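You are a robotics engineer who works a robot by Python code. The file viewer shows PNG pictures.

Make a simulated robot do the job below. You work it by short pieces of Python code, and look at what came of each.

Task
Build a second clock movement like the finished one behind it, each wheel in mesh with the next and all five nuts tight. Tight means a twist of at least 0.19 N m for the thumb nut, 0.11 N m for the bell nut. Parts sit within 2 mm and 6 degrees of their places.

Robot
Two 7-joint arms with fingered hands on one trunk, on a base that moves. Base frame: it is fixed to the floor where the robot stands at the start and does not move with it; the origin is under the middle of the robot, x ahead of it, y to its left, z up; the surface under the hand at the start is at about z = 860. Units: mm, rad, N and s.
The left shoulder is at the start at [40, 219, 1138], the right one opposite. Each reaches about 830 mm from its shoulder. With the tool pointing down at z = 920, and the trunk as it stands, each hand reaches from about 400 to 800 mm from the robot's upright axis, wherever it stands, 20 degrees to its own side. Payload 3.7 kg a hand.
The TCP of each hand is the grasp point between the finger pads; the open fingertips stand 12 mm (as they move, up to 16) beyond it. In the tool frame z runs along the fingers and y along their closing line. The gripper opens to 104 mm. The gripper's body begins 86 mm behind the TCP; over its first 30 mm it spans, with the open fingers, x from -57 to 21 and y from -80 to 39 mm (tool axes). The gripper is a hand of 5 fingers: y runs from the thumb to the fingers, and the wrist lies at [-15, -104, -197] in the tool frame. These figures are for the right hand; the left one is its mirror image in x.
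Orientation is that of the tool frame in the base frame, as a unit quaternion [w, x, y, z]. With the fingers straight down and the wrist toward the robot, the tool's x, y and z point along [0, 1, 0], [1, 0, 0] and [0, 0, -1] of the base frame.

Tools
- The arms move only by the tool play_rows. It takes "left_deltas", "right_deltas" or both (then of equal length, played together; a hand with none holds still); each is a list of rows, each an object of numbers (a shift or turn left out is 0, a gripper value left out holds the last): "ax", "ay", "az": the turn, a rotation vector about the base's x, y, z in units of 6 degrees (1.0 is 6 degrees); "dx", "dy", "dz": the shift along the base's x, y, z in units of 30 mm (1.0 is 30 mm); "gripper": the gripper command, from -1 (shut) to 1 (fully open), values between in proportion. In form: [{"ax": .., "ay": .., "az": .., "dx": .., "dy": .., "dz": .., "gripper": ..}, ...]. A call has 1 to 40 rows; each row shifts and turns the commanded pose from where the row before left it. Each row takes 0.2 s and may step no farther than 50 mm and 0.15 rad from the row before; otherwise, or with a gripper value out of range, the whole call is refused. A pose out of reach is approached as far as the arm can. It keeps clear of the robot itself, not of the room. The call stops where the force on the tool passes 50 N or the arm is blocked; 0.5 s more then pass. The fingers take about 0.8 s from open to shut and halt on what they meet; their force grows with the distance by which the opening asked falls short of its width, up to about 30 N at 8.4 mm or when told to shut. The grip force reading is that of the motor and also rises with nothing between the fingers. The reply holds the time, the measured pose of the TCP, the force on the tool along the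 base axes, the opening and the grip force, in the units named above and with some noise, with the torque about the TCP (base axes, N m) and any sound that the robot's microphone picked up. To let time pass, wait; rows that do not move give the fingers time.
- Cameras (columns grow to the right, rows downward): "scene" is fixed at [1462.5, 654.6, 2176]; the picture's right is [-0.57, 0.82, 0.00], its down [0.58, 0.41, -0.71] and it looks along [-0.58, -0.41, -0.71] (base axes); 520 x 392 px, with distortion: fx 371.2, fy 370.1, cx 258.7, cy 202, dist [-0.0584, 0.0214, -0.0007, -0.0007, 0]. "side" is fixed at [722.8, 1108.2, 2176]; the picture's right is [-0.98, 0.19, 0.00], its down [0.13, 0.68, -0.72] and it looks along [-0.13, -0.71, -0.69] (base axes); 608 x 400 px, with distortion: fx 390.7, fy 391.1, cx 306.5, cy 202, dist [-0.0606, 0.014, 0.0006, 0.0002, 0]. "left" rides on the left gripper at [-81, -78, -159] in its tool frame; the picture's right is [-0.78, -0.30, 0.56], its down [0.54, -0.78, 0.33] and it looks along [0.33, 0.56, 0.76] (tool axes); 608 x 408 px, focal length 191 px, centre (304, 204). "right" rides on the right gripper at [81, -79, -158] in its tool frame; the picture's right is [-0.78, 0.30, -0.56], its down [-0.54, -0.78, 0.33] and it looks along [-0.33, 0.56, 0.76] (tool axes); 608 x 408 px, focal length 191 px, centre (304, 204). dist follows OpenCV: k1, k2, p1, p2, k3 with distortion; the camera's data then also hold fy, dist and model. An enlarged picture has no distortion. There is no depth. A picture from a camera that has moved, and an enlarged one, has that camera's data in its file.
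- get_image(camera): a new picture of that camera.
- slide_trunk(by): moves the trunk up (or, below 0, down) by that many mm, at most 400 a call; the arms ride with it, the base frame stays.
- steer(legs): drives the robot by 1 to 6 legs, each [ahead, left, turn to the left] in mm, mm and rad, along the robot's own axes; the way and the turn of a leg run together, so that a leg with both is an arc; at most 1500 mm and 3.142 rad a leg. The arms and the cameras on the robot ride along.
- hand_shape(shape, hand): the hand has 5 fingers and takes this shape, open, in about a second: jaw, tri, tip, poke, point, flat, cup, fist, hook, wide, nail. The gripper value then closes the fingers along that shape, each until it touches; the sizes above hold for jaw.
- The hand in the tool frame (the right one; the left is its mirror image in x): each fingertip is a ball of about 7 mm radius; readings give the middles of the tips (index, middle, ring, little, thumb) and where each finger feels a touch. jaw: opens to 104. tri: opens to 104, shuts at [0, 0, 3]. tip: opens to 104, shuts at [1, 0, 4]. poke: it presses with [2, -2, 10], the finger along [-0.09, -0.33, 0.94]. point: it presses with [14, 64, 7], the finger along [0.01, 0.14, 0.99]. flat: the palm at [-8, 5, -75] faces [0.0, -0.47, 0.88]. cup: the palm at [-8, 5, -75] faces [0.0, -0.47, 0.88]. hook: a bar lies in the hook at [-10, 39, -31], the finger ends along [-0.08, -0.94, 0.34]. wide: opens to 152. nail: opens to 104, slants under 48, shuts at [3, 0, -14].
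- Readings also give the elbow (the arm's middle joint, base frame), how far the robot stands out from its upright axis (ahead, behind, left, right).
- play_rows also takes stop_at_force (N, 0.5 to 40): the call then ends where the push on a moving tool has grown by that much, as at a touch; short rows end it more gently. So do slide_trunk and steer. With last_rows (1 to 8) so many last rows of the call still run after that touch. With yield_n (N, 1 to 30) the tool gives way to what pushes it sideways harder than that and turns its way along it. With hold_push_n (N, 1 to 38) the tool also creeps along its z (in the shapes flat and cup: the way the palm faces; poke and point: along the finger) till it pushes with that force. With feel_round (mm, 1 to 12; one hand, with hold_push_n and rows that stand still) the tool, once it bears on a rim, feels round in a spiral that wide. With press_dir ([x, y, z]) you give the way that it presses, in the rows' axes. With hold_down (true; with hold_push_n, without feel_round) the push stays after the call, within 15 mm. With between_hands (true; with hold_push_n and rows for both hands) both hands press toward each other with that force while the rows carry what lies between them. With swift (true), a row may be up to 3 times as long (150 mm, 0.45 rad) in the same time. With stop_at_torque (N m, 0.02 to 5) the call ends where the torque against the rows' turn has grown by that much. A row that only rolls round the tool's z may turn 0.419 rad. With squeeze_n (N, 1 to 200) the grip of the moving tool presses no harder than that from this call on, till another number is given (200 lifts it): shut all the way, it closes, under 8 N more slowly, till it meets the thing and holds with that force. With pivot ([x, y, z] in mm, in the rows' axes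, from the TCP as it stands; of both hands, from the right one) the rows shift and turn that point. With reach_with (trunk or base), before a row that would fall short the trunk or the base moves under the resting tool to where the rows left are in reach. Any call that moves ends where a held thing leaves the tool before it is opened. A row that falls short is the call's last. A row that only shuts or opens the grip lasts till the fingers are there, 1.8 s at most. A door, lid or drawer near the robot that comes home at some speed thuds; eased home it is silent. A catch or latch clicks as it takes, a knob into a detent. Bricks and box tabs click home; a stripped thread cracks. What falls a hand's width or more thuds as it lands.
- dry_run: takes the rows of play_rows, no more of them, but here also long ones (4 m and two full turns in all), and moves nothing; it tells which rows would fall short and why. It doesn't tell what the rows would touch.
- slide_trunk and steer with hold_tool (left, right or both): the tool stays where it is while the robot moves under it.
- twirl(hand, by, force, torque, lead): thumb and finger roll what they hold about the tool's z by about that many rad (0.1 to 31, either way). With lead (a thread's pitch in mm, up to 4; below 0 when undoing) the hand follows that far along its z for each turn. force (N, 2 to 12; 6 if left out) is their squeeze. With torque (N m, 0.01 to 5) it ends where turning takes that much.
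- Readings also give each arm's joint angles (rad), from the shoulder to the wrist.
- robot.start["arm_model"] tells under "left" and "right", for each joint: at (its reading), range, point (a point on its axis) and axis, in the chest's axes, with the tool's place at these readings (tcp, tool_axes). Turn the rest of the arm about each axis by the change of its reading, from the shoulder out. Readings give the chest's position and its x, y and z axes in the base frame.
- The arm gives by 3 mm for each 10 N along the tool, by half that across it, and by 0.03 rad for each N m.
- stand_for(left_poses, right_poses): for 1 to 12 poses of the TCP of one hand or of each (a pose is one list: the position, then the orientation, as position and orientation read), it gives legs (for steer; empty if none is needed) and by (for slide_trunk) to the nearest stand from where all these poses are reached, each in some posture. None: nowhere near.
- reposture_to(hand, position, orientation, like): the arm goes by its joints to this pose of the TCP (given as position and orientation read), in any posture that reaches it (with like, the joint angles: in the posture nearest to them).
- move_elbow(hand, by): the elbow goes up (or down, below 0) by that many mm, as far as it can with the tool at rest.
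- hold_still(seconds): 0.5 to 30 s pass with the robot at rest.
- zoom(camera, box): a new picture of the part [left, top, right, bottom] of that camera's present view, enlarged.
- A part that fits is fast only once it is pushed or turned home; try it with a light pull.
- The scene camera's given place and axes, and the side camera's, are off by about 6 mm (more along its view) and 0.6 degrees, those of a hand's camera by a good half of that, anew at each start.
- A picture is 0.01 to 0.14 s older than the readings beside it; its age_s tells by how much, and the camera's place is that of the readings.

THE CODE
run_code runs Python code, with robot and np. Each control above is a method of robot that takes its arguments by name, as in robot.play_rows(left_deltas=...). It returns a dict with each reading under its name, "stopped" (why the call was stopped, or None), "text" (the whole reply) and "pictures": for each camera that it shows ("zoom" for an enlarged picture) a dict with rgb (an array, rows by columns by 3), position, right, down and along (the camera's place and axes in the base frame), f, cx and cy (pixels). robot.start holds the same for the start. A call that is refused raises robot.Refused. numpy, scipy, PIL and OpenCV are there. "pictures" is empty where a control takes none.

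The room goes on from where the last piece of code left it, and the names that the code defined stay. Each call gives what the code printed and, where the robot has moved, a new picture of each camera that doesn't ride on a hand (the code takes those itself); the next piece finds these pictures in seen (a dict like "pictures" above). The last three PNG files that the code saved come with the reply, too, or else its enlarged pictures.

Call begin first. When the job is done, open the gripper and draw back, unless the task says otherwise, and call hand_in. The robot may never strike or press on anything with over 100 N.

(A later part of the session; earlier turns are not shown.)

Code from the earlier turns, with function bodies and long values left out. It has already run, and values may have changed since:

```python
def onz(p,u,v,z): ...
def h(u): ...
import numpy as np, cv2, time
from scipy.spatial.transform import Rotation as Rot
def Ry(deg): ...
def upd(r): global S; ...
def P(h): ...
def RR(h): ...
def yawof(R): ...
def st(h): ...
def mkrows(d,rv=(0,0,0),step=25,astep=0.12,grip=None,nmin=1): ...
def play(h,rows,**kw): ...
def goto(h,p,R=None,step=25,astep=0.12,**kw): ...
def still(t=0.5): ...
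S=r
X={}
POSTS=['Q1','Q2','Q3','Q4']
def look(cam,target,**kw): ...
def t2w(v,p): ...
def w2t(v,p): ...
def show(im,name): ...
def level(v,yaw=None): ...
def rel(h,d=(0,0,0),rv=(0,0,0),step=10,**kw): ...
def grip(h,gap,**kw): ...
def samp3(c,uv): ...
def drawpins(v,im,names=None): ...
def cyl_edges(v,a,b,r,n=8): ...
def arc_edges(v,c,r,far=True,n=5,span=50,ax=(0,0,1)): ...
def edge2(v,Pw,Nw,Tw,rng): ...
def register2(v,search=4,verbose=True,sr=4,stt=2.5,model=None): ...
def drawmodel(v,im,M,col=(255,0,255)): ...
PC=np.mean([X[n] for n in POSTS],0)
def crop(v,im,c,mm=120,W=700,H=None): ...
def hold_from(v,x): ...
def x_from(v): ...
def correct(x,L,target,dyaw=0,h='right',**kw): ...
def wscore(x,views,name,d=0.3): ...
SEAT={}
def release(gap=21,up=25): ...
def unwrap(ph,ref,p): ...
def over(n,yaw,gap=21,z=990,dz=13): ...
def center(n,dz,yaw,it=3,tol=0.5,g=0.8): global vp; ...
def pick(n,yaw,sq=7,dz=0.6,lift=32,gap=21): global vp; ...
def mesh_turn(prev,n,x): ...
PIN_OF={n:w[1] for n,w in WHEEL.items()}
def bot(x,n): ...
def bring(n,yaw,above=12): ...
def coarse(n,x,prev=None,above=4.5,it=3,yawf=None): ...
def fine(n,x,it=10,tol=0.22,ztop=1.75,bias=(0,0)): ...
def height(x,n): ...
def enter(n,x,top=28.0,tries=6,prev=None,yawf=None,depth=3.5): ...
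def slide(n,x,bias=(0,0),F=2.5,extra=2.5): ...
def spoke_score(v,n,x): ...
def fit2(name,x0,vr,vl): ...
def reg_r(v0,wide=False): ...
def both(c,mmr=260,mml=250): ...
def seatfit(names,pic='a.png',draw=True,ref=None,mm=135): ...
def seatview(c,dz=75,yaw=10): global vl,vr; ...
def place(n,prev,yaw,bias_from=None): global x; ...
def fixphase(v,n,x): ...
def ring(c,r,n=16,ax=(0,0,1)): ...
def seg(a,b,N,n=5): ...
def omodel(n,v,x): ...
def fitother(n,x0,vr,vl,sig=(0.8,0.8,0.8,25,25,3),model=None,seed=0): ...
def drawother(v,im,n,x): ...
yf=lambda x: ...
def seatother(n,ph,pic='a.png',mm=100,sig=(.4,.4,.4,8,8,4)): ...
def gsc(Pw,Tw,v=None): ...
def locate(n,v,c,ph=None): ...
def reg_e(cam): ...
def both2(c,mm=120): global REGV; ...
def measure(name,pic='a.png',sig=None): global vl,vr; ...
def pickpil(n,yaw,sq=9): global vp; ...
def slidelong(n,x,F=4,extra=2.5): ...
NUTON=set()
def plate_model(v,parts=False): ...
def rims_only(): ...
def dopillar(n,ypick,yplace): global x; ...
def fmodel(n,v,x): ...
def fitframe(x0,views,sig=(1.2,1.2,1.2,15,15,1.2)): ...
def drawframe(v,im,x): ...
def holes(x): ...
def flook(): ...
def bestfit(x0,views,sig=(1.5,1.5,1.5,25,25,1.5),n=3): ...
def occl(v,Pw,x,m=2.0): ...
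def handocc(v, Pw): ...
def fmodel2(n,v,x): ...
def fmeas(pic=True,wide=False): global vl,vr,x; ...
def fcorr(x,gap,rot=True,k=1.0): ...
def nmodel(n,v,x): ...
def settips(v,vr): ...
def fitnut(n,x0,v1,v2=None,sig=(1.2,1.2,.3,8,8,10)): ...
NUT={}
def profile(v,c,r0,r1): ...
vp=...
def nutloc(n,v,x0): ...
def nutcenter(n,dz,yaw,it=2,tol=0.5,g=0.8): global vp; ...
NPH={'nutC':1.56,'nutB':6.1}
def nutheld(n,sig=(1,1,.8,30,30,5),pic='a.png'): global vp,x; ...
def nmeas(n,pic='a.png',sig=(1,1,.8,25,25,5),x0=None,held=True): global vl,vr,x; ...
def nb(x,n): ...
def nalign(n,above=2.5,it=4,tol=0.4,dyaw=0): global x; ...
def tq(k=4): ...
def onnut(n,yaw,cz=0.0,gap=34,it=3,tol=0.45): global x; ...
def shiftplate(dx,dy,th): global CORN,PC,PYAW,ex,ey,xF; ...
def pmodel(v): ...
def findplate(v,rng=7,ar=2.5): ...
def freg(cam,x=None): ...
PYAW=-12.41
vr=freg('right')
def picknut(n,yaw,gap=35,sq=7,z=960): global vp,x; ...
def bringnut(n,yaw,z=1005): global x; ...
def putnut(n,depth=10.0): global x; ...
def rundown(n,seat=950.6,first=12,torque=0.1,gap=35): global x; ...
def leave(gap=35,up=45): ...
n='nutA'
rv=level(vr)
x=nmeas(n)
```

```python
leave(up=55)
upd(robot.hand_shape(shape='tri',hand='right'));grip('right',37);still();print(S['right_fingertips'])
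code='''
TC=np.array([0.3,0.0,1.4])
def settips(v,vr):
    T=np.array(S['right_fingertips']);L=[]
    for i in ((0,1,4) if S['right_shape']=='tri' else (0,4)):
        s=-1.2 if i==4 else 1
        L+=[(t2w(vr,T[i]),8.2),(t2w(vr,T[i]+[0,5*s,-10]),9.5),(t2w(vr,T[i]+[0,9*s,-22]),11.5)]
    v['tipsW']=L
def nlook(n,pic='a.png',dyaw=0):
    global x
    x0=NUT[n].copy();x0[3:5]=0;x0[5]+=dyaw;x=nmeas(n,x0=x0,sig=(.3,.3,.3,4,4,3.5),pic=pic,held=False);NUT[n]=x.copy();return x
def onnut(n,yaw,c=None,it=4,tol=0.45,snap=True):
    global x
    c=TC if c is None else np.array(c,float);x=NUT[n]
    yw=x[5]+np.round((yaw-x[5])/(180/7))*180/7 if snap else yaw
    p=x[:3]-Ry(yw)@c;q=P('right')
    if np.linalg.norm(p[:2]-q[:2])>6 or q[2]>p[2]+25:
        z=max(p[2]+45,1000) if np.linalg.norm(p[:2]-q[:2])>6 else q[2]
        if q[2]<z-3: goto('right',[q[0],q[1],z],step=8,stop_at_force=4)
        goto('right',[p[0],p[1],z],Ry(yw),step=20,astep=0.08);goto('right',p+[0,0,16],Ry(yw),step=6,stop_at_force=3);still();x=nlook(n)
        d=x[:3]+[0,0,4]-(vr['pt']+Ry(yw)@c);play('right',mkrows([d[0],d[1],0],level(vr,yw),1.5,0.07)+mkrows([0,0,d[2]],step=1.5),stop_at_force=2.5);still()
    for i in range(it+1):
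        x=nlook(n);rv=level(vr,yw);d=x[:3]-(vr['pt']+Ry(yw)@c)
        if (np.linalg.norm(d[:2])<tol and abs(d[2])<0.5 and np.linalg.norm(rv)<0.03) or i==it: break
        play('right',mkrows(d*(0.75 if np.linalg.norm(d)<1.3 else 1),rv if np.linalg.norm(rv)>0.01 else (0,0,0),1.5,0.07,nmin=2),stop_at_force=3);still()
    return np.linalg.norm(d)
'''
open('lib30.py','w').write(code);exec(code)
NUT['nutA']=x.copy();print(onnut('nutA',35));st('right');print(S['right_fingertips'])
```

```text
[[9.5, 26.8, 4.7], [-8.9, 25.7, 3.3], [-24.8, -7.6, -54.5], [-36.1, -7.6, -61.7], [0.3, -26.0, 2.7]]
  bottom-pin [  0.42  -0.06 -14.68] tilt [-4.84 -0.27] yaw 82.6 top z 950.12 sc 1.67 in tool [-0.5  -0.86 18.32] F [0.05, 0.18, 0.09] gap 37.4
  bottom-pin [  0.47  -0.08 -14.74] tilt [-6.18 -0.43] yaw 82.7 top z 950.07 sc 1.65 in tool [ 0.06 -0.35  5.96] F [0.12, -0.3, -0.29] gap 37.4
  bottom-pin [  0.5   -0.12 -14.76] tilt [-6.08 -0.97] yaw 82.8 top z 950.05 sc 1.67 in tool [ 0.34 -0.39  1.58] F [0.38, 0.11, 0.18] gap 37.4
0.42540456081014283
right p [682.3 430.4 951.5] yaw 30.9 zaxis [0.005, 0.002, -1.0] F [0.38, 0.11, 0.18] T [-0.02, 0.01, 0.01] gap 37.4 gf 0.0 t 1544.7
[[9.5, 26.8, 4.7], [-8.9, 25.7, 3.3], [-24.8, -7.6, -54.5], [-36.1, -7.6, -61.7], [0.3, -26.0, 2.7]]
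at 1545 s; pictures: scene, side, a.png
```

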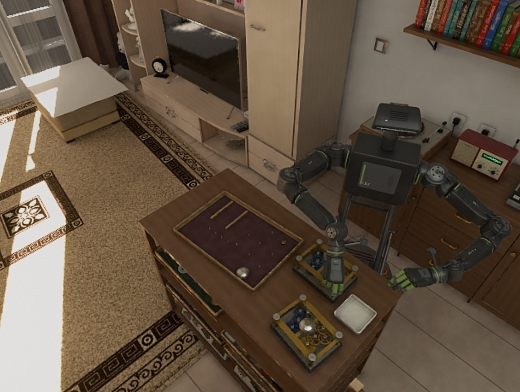

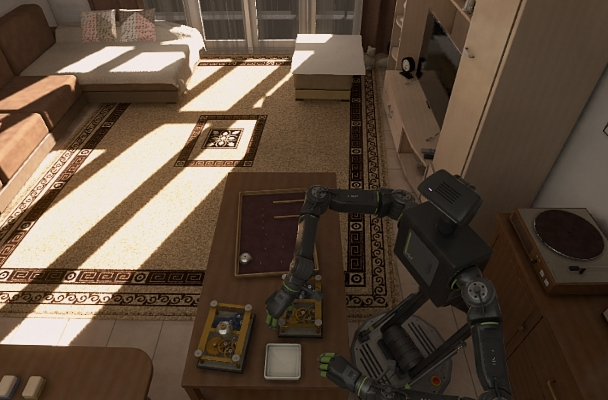

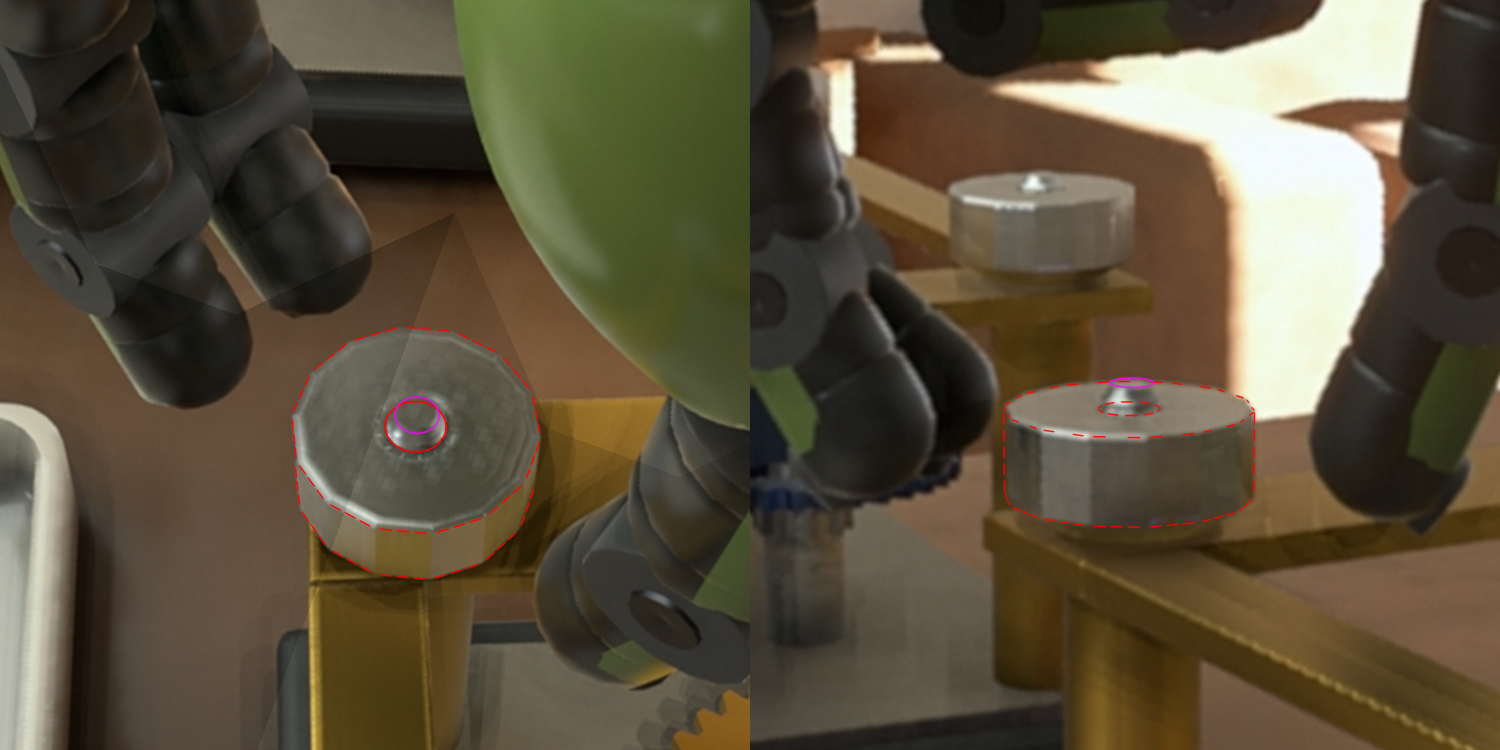

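```python
code='''
def tighten(n,goal,sq=22,step=4.0,maxdeg=44,k=3,gap=37):
    """turn by the wrist till the standing twist reaches goal; returns the log"""
    global x
    grip('right',0,squeeze_n=sq);T,F=tq(1);g0=S['right_finger_gap'];a0=NUT[n][5];x=nlook(n);log=[];done=0;best=0
    print('  gripped gap',g0,'gf',S['right_finger_force'],'F',F,'T',T,S.get('right_touch'))
    while done<maxdeg:
        s=step if best<goal-0.03 else step*0.7
        piv=x[:3]-vr['pt'];sh=np.r_[np.clip(F[:2]*0.12,-.4,.4),0]
        r=play('right',mkrows(sh,[0,0,-np.radians(s)],astep=0.025),pivot=[float(piv[0]),float(piv[1]),0.0],stop_at_force=6);done+=s
        T,F=tq(1)
        bad=np.linalg.norm(F[:2])>7 or S['right_finger_gap']<g0-2.5 or T[2]<best-0.09 or bool(r['stopped'])
        if not bad:
            T2,F=tq(k-1);T=(T+T2*(k-1))/k
        p=x[5];x=nlook(n,dyaw=-s*0.4) if not bad else x;arm=(x[:3]-vr['pt'])/1000;Tz=T[2]-(arm[0]*F[1]-arm[1]*F[0])
        log.append((round(done,1),round(Tz,3),round(x[5]-a0,1)));print('  turned %.1f Tz %.3f nut %.1f'%log[-1],'F',F,'gap',S['right_finger_gap']);best=max(best,Tz)
        if bad: print('  ABORT');break
        if Tz>=goal:
            T2,F=tq(3);Tz2=T2[2]-(arm[0]*F[1]-arm[1]*F[0]);print('  again %.3f'%Tz2,S.get('right_touch'))
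            if (Tz+Tz2)/2>=goal-0.005: break
    grip('right',gap);still();x=nlook(n);print('  released; nut turned %.1f'%(x[5]-a0));return log
'''
open('lib30.py','a').write(code);exec(code)
TC=np.array([0.3,0.0,1.0]);rel('right',[0,0,-0.6],step=.3)
import io,contextlib
def quiet(f,*a,**k):
    b=io.StringIO()
    try:
        with contextlib.redirect_stdout(b): r=f(*a,**k)
    finally: print('\n'.join(l for l in b.getvalue().split('\n') if 'bottom-pin' not in l and l))
    return r
LOG={};LOG['Q4']=quiet(tighten,'nutA',0.245)
```

```text
gripped gap 16.5 gf 22.0 F [-0.08  0.03 -0.01] T [ 0.03  0.01 -0.04] [[7.1, 10.8, 4.3], [-6.2, 11.2, 2.7], None, None, [-0.2, -12.0, 1.9]]
  turned 4.0 Tz 0.074 nut 0.0 F [1.07 2.27 0.38] gap 16.2
  turned 8.0 Tz 0.177 nut -1.0 F [0.96 2.8  0.39] gap 15.9
  turned 12.0 Tz 0.178 nut -4.0 F [0.59 1.19 0.04] gap 15.8
  turned 16.0 Tz 0.179 nut -5.8 F [-0.3  -1.86  0.05] gap 14.4
  turned 20.0 Tz 0.154 nut -6.9 F [-0.46  2.01  0.39] gap 14.8
  turned 24.0 Tz 0.104 nut -6.8 F [ 1.38  5.67 -0.17] gap 14.7
  turned 28.0 Tz 0.137 nut -7.5 F [ 0.23  4.34 -0.09] gap 15.0
  turned 32.0 Tz 0.218 nut -8.7 F [0.03 4.14 0.45] gap 15.1
  turned 34.8 Tz 0.232 nut -7.9 F [-0.02  3.96  0.46] gap 14.9
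  turned 37.6 Tz 0.226 nut -11.1 F [-1.44  0.68  2.69] gap 14.9
  turned 40.4 Tz 0.190 nut -15.6 F [-0.11  0.06  0.29] gap 14.3
  turned 43.2 Tz 0.244 nut -19.2 F [-1.5   1.45  0.29] gap 15.2
  turned 46.0 Tz 0.133 nut -20.6 F [0.85 3.57 1.21] gap 15.4
  released; nut turned -19.6
at 1581 s; pictures: scene, side, a.png
```

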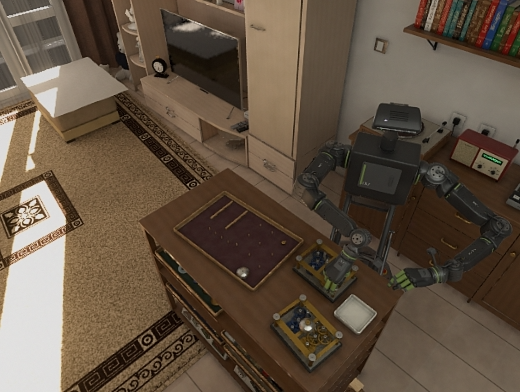

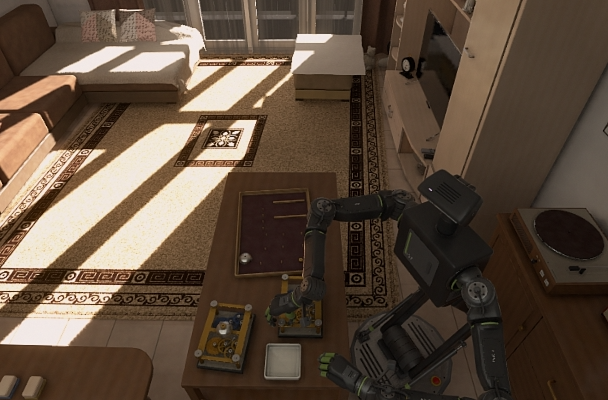

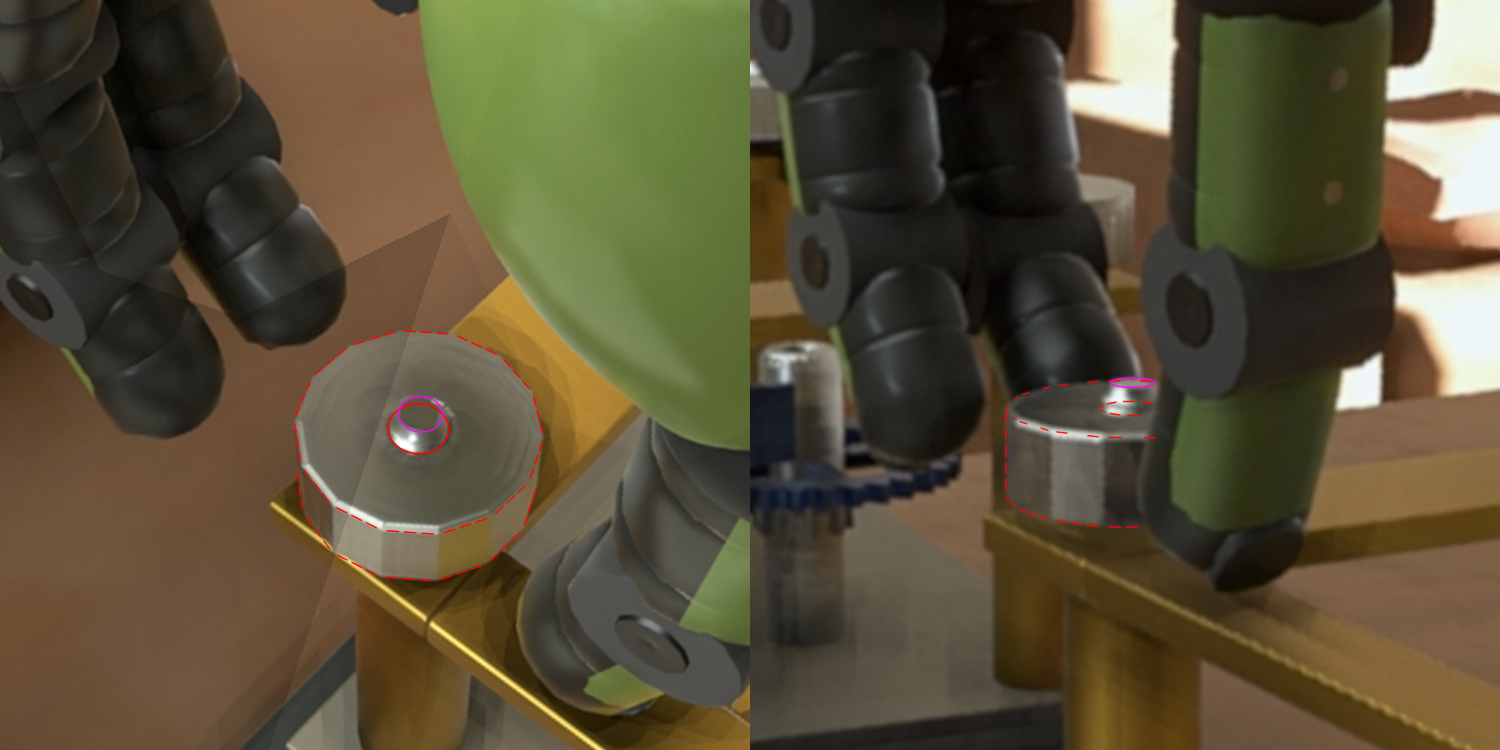

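```python
code='''
W0={'Q1':-25.5,'Q2':35.5,'Q3':-25.5,'Q4':35.5}
def startyaw(n,w0=None,lead=5.0):
    w0=W0[PIN_OF[n]] if w0 is None else w0;f=NUT[n][5]+lead;return f+np.round((w0-2-f)/(180/7))*180/7
def stroke(n,goal,sq=24,steps=(11,5,4,4),gap=35,fmax=7):
    global x
    a0=NUT[n][5];piv=NUT[n][:3]-vr['pt'];y0=yawof(RR('right'))
    grip('right',0,squeeze_n=sq);T,F=tq(1);g0=S['right_finger_gap'];print('  gripped at yaw %.1f gap'%y0,g0,'gf',S['right_finger_force'],'F',F,'T',T,S.get('right_touch'));done=0;best=0;out=[]
    for s in steps:
        r=play('right',mkrows([0,0,0],[0,0,-np.radians(s)],astep=0.035),pivot=[float(piv[0]),float(piv[1]),0.0],stop_at_force=fmax);done+=s;T0=np.array(r['right_ft_torque'])
        T,F=tq(1);T=(T+T0)/2
        bad=np.linalg.norm(F[:2])>fmax or S['right_finger_gap']<g0-2.5 or T[2]<best-0.07 or bool(r['stopped'])
        if not bad and T[2]>goal-0.035: T2,F=tq(3);T=(2*T+3*T2)/5
        tc=S.get('right_touch');x=nlook(n,dyaw=-s*.4 if done>steps[0] else 0) if not bad else x
        arm=(x[:3]-vr['pt'])/1000;Tz=T[2]-(arm[0]*F[1]-arm[1]*F[0]);best=max(best,Tz);piv=x[:3]-vr['pt']
        print('  turned %.1f Tz %.3f nut %.1f'%(done,Tz,x[5]-a0),'F',F,'gap',S['right_finger_gap'],'nut in tool',w2t(vr,x[:3]),'touch',tc and (tc[0],tc[4]));out.append((done,round(Tz,3),round(x[5]-a0,1)))
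        if bad: print('  ABORT');break
        if Tz>=goal: break
    grip('right',gap);still();x=nlook(n);print('  released; nut turned %.1f'%(x[5]-a0));return out
'''
open('lib30.py','a').write(code);exec(code)
leave(37,up=55);upd(robot.hand_shape(shape='tip',hand='right'));grip('right',35);still()
n='nutA';yw=startyaw(n);print('start yaw',yw)
print(quiet(onnut,n,yw,c=(0.3,-1.0,0.5),snap=False));LOG['Q4b']=quiet(stroke,n,0.24)
```

```text
start yaw 42.5250111633763

0.19225129928378634
  gripped at yaw 42.7 gap 18.2 gf 23.9 F [ 0.18 -0.91 -0.02] T [-0.03 -0.04 -0.06] [[1.3, 12.2, 4.5], None, None, None, [0.1, -11.6, 2.9]]
  turned 11.0 Tz 0.108 nut -0.6 F [-2.14  0.7   0.09] gap 18.1 nut in tool [-0.23 -1.48  0.05] touch ([1.0, 11.4, 2.7], [-2.2, -12.5, 2.9])
  turned 16.0 Tz 0.159 nut -1.2 F [-1.73  1.52 -0.33] gap 18.1 nut in tool [-0.23 -1.59 -0.1 ] touch ([1.3, 12.2, 4.4], [-2.8, -12.7, 1.8])
  turned 20.0 Tz 0.241 nut -6.8 F [-0.69 -1.43  0.23] gap 16.9 nut in tool [ 0.92 -1.78  0.01] touch ([0.1, 11.9, 4.1], [0.1, -13.4, 3.7])
  released; nut turned -7.1
at 1610 s; pictures: scene, side, a.png
```

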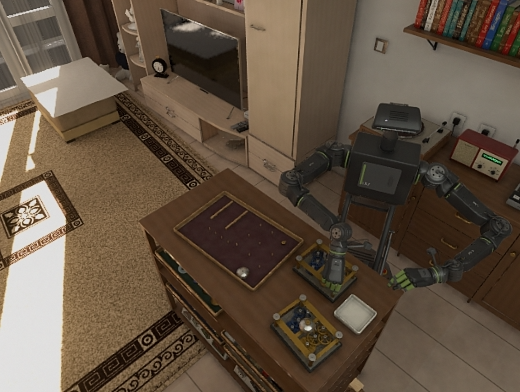

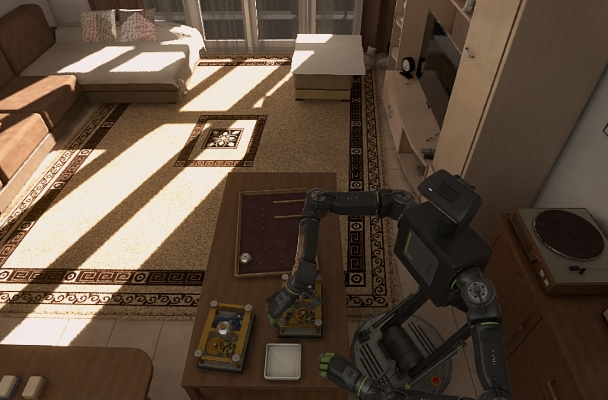

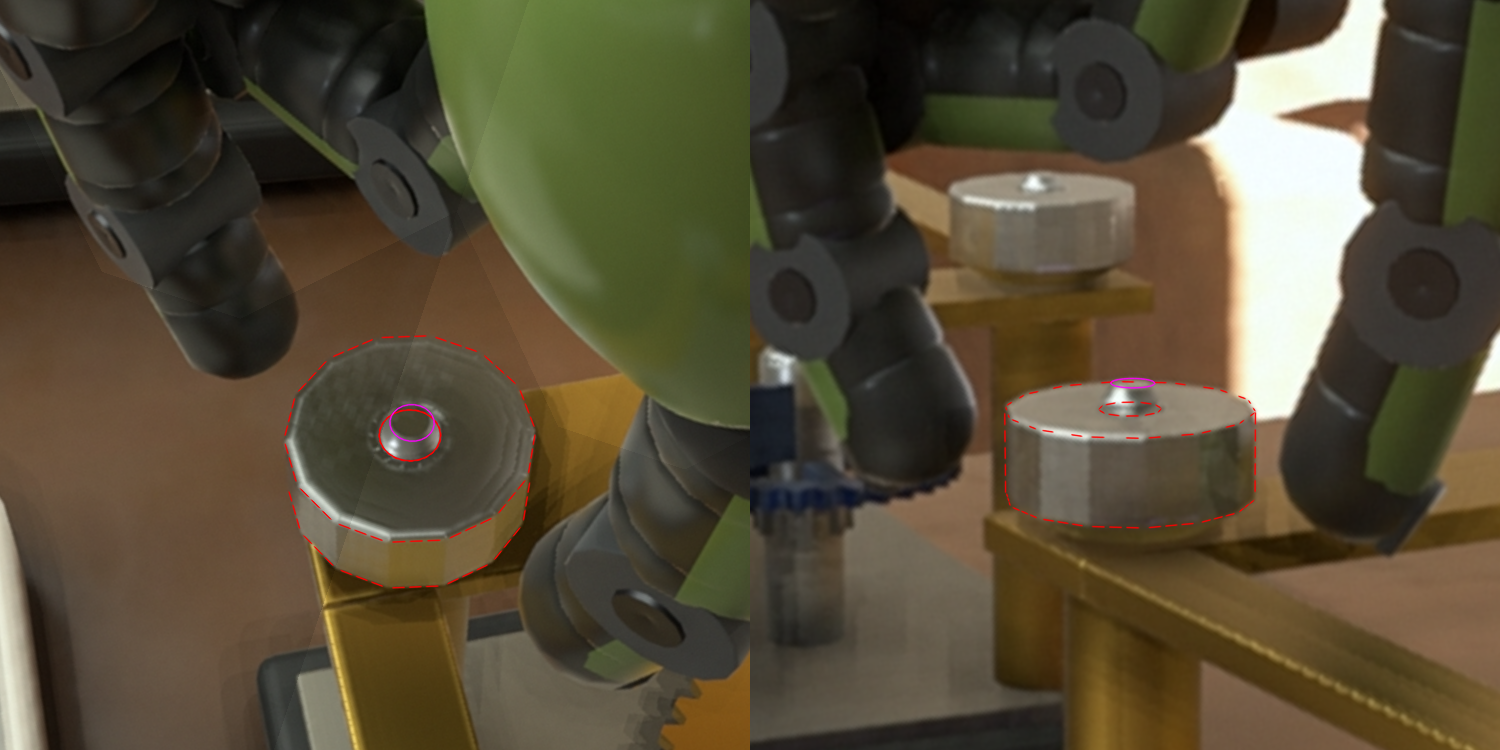

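```python
leave(35,up=55)
n='nutB';yw=startyaw(n);print('start yaw',yw)
print(quiet(onnut,n,yw,c=(0.3,-1.0,0.5),snap=False));LOG['Q2']=quiet(stroke,n,0.243,steps=(12,6,5,4,4))
```

```text
start yaw 43.03551203339

0.40812453198408655
  gripped at yaw 43.0 gap 19.0 gf 24.5 F [0.46 0.25 0.44] T [-0.01 -0.01  0.01] [[-0.2, 11.7, 3.9], None, None, None, [0.0, -11.7, 2.7]]
  turned 12.0 Tz 0.098 nut -0.2 F [-1.07  2.29  0.01] gap 18.0 nut in tool [ 0.22 -1.16  0.71] touch ([1.0, 12.4, 3.8], [-2.0, -12.2, 2.2])
  turned 18.0 Tz 0.242 nut 2.5 F [ 0.22 -0.28  0.12] gap 17.3 nut in tool [ 0.74 -1.48  0.62] touch ([0.8, 12.9, 3.5], [1.1, -12.9, 3.0])
  turned 23.0 Tz 0.267 nut 7.6 F [ 2.01  1.56 -0.05] gap 17.4 nut in tool [ 1.08 -0.85  0.72] touch ([0.0, 12.9, 3.9], [0.9, -11.2, 2.3])
  released; nut turned 8.0
at 1637 s; pictures: scene, side, a.png
```

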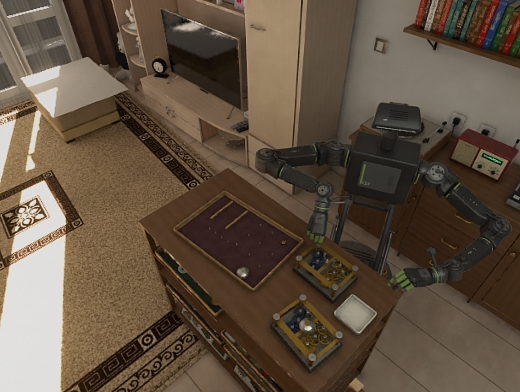

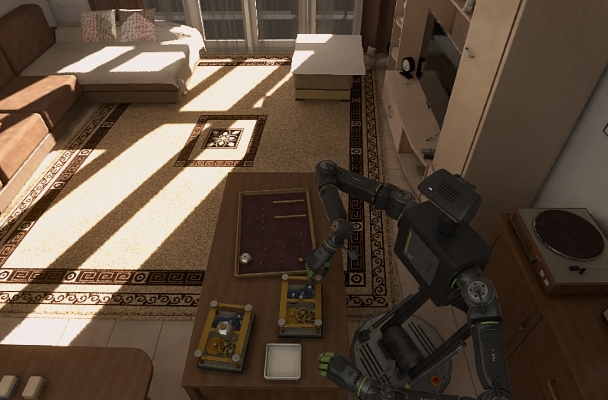

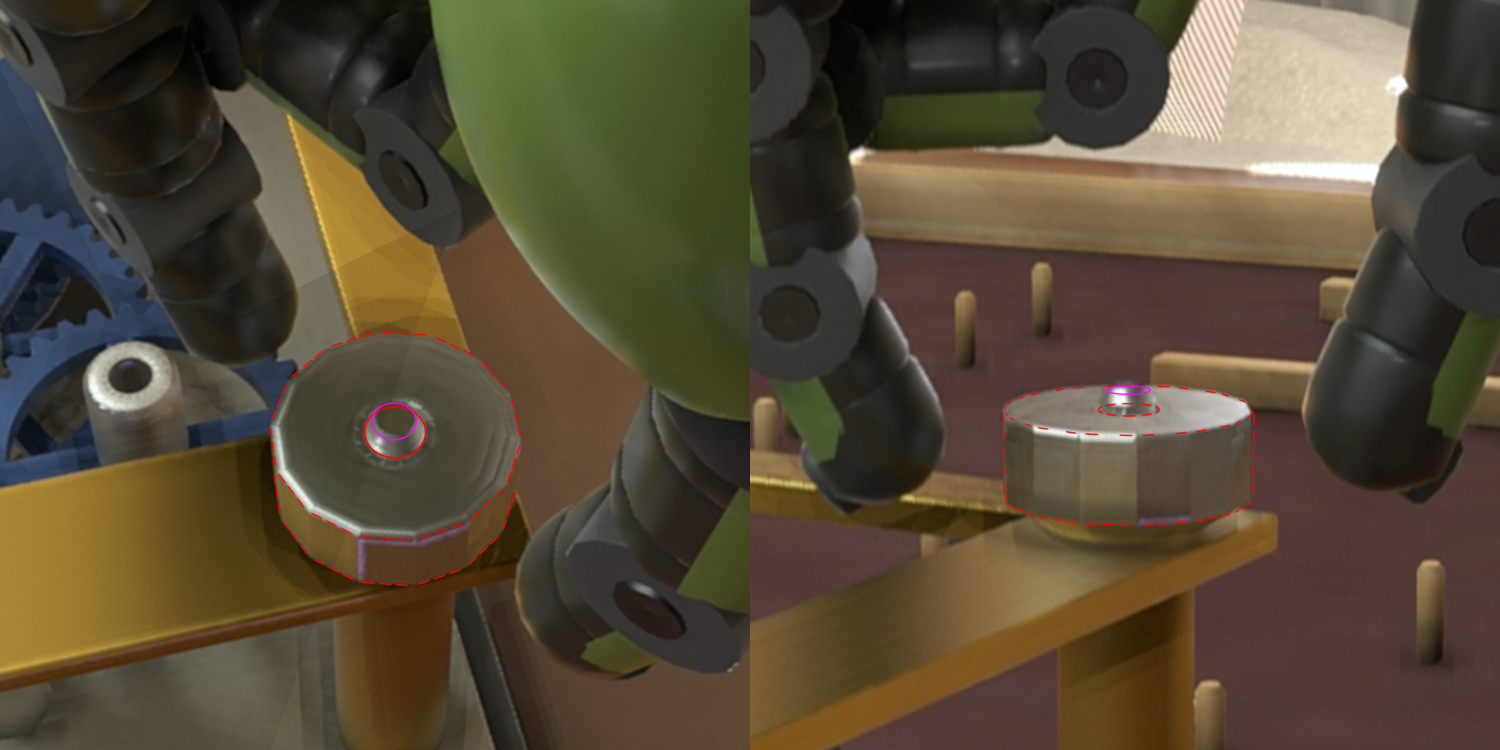

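```python
t=open('lib30.py').read().replace("sig=(.3,.3,.3,4,4,3.5),pic=pic","sig=(.3,.3,.3,4,4,6.5),pic=pic").replace("dyaw=-s*.4 if done>steps[0] else 0","dyaw=-s*.9 if done>steps[0] else -1");open('lib30.py','w').write(t);exec(t)
leave(35,up=55)
n='nutD';yw=startyaw(n);print('start yaw',yw)
print(quiet(onnut,n,yw,c=(0.3,-1.0,0.6),snap=False));LOG['Q1']=quiet(stroke,n,0.24,steps=(12,6,5,4,4))
```

```text
start yaw -14.685127811440168

0.42575568757955606
  gripped at yaw -14.5 gap 15.2 gf 24.2 F [ 0.13 -0.25 -0.38] T [ 0.01 -0.01 -0.03] [[1.8, 11.1, 4.5], None, None, None, [-0.7, -13.1, 2.8]]
  turned 12.0 Tz 0.133 nut -5.3 F [ 1.88  0.81 -0.03] gap 15.1 nut in tool [ 0.95 -1.36  0.43] touch ([1.8, 12.2, 3.7], [-0.8, -12.9, 2.5])
  turned 18.0 Tz 0.120 nut -11.9 F [ 0.45 -0.57  0.37] gap 15.2 nut in tool [ 0.83 -1.62  0.07] touch ([1.3, 12.5, 4.3], [1.1, -12.5, 3.2])
  turned 23.0 Tz 0.159 nut -20.1 F [-0.53 -0.15 -0.64] gap 15.2 nut in tool [ 1.41 -1.76  0.38] touch ([1.0, 11.4, 4.0], [1.8, -12.8, 2.4])
  turned 27.0 Tz 0.172 nut -22.7 F [-1.3  -0.68  0.13] gap 15.1 nut in tool [ 1.48 -1.86  0.1 ] touch ([0.8, 12.4, 4.2], [2.1, -12.8, 3.2])
  turned 31.0 Tz 0.162 nut -27.5 F [-1.25 -1.04 -0.27] gap 15.1 nut in tool [ 1.87 -1.99 -0.18] touch ([1.4, 11.7, 4.4], [1.8, -13.1, 3.5])
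  released; nut turned -27.3
at 1665 s; pictures: scene, side, a.png
```

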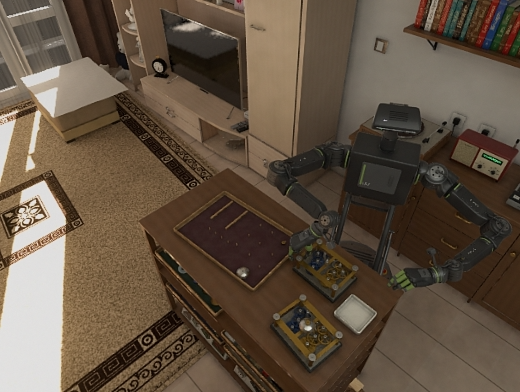

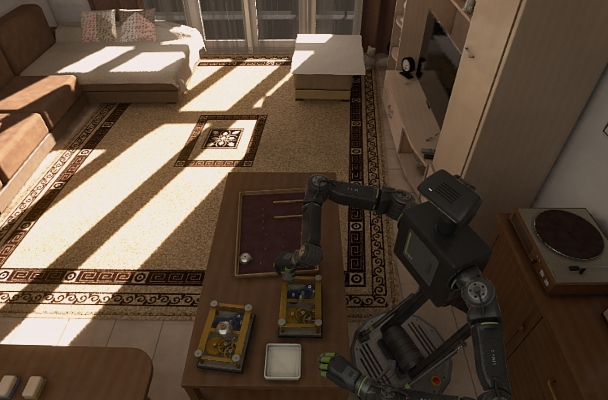

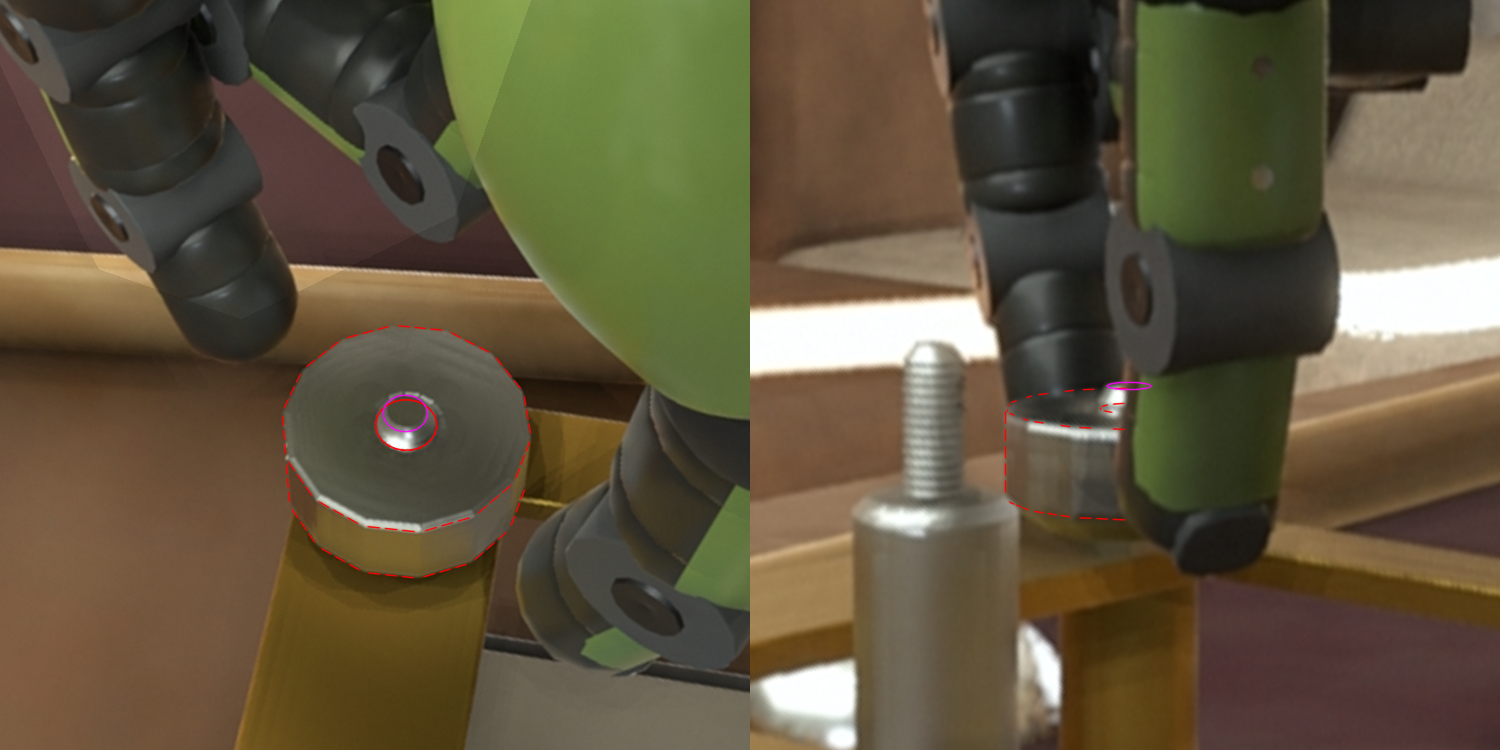

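```python
rel('right',[0,0,1.5],step=.7)
yw=startyaw(n);print('start yaw',yw)
print(quiet(onnut,n,yw,c=(0.3,-1.0,0.6),snap=False));LOG['Q1b']=quiet(stroke,n,0.24,steps=(14,6,5,5,4,4))
```

```text
start yaw -16.452286963528138

0.27939244472927255
  gripped at yaw -16.4 gap 15.8 gf 24.3 F [ 1.56 -0.62 -0.02] T [-0.02 -0.04 -0.03] [[1.3, 12.1, 3.6], None, None, None, [0.7, -13.4, 2.7]]
  turned 14.0 Tz 0.191 nut -2.6 F [ 5.04  1.9  -0.08] gap 14.2 nut in tool [-0.33 -1.66  0.92] touch ([0.0, 12.3, 4.7], [-0.2, -12.3, 2.9])
  turned 20.0 Tz 0.223 nut -10.5 F [ 1.7  -0.46 -0.02] gap 14.8 nut in tool [ 1.09 -1.83  0.77] touch ([1.1, 11.9, 3.4], [0.6, -13.6, 3.0])
  turned 25.0 Tz 0.231 nut -17.5 F [ 0.91 -2.51  0.02] gap 14.5 nut in tool [ 1.56 -1.89  0.71] touch ([0.4, 12.2, 4.4], [1.7, -13.0, 3.2])
  turned 30.0 Tz 0.143 nut -17.5 F [10.46 -5.72 -2.81] gap 10.2 nut in tool [ 1.56 -1.89  0.71] touch ([3.1, 6.3, -0.2], None)
  ABORT
  large reg left [0.69 8.96 0.43 2.4  0.81 4.38]
  released; nut turned -34.6
at 1687 s; pictures: scene, side, a.png
```

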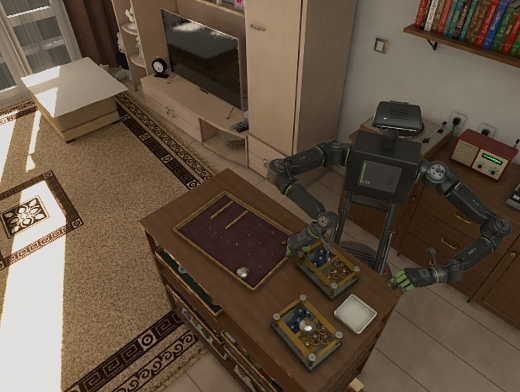

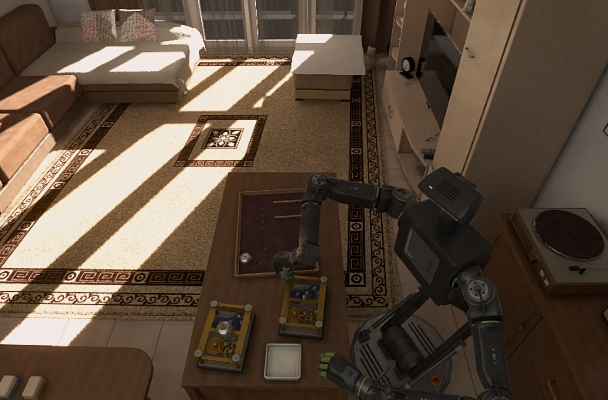

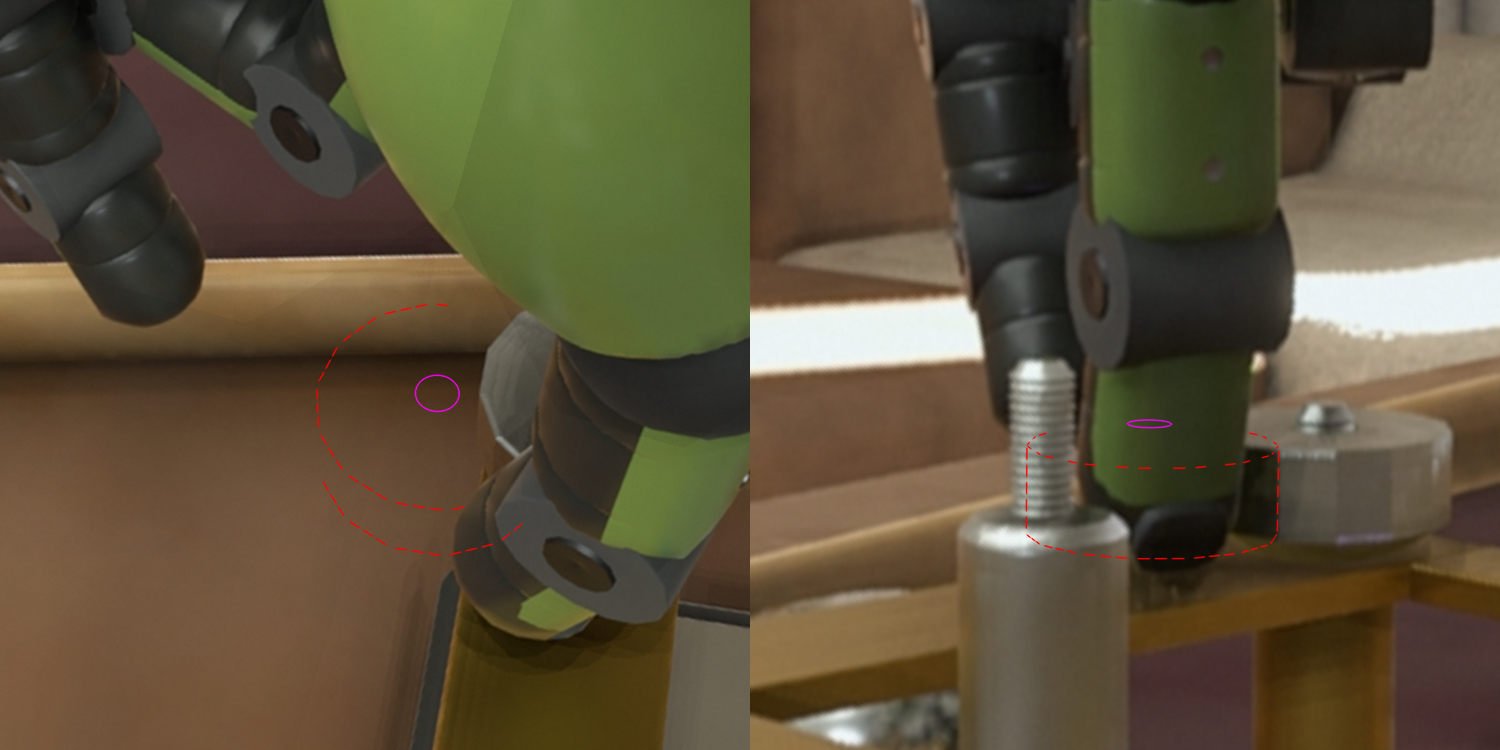

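```python
st('right');play('right',mkrows([0,0,14],step=2)+mkrows([0,0,50],step=8),stop_at_force=4)
goto('right',[PC[0],PC[1],1020],Ry(-15),step=15,astep=0.05);still()
v0=look('right',[600,365,935],mm=330,W=1700,H=1600,maxt=24)
im=v0['rgb'].copy();drawmodel(v0,im,pmodel(v0),(0,255,255));show(cv2.resize(im,None,fx=.8,fy=.8,interpolation=cv2.INTER_AREA),'a.png')
```

```text
right p [658.5 233.6 952.8] yaw -47.7 zaxis [0.018, -0.012, -1.0] F [16.16, -11.3, 2.76] T [-0.03, -0.04, 0.08] gap 44.8 gf 0.1 t 1684.9
at 1694 s; pictures: scene, side, a.png
```

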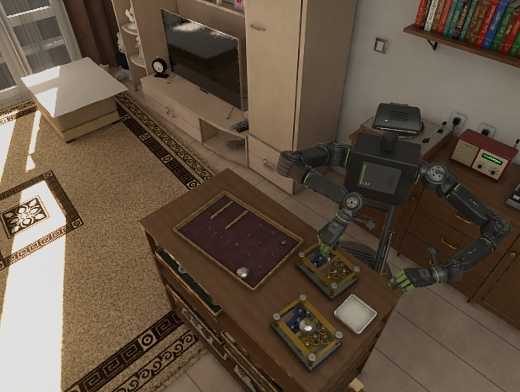

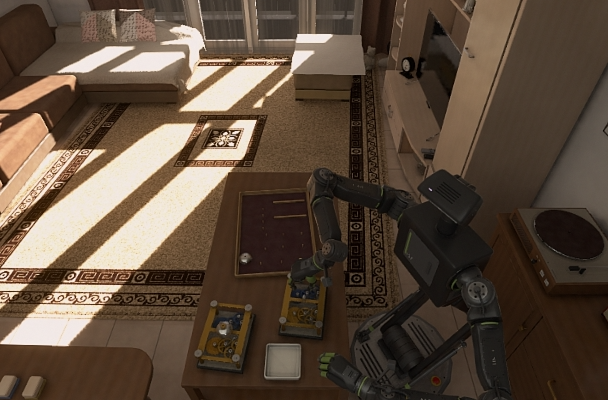

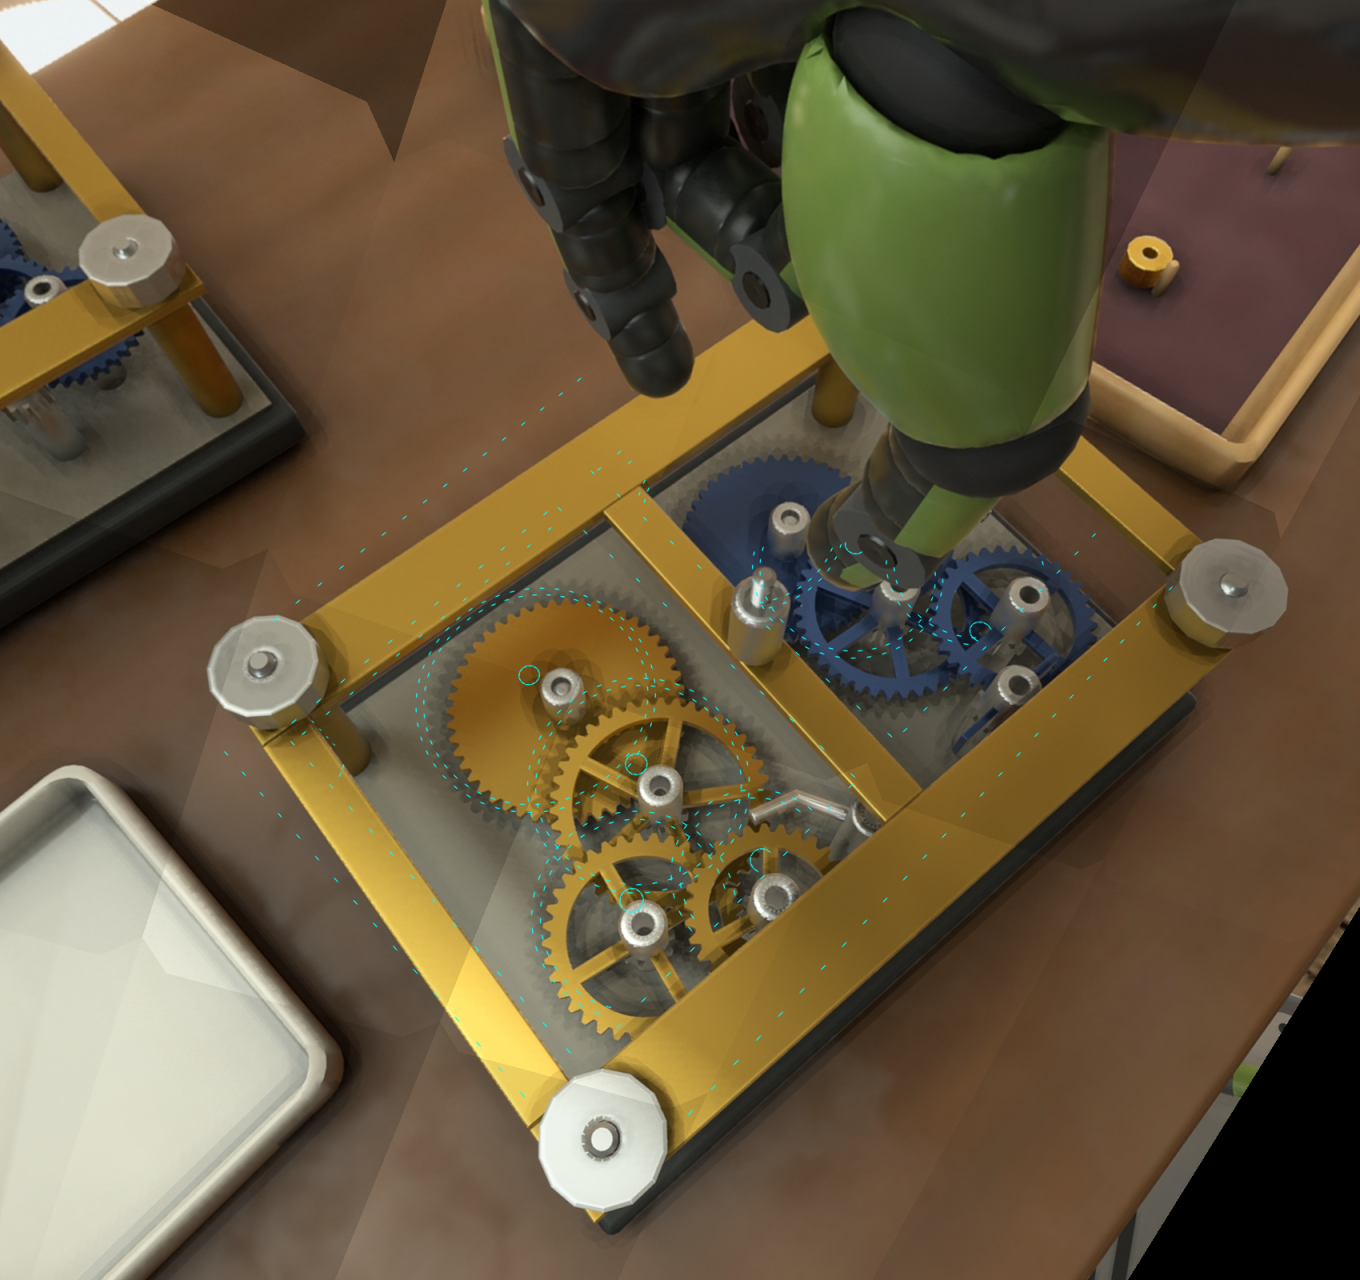

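```python
q4=onz(v0,262/.8,662/.8,952.75);q3=onz(v0,602/.8,1139/.8,952.75);q2=onz(v0,1236/.8,582/.8,952.75)
A=np.array([X['Q4'],X['Q3'],X['Q2']])[:,:2];B=np.array([q4,q3,q2])[:,:2];a=A-A.mean(0);b=B-B.mean(0)
th=np.degrees(np.arctan2((a[:,0]*b[:,1]-a[:,1]*b[:,0]).sum(),(a*b).sum()));M=Rot.from_euler('z',th,degrees=True).as_matrix()[:2,:2]
d=B.mean(0)+M@(PC[:2]-A.mean(0))-PC[:2];print(d,th)
def moveplate(dx,dy,th):
    M=Rot.from_euler('z',th,degrees=True).as_matrix();c=np.r_[PC[:2],0]
    for k in NUT:
        if PIN_OF.get(k) in NUTON: NUT[k]=np.r_[c+M@(NUT[k][:3]-c)+[dx,dy,0],0,0,NUT[k][5]+th]
    for k in W0: W0[k]+=th
    shiftplate(dx,dy,th)
NUT['nutD']=np.r_[X['Q1'][:2],950.2,0,0,NUT['nutD'][5]+34.6-20]
moveplate(d[0],d[1],th);y,s=findplate(v0,3,1);print(y,s);moveplate(*y)
vr=freg('right');vl=freg('left');print(vr['e'],vl['e']);print({k:X[k] for k in POSTS},PC,PYAW)
for w,nm in((vr,'a.png'),(vl,'b.png')):
    im=w['rgb'].copy();drawmodel(w,im,w['md'],(0,255,255))
    for k in('anchor','fly'): drawother(w,im,k,SEAT[k])
    show(im if w is vr else cv2.resize(im,None,fx=.8,fy=.8,interpolation=cv2.INTER_AREA),nm)
```

```text
[-11.88   2.01] -5.601288745239086
[ 0.18 -0.41  0.06] 0.7352353
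[-0.17  5.8  -1.45  0.33  0.31  1.27] [ 1.51  0.89  2.13 -1.04  1.81  0.46]
{'Q1': array([621.94, 246.65, 952.8 ]), 'Q2': array([501.15, 283.82, 952.67]), 'Q3': array([555.98, 462.13, 952.72]), 'Q4': array([676.78, 425.  , 952.81])} [588.96 354.4  882.75] -17.09491961841151
at 1694 s; pictures: a.png, b.png
```

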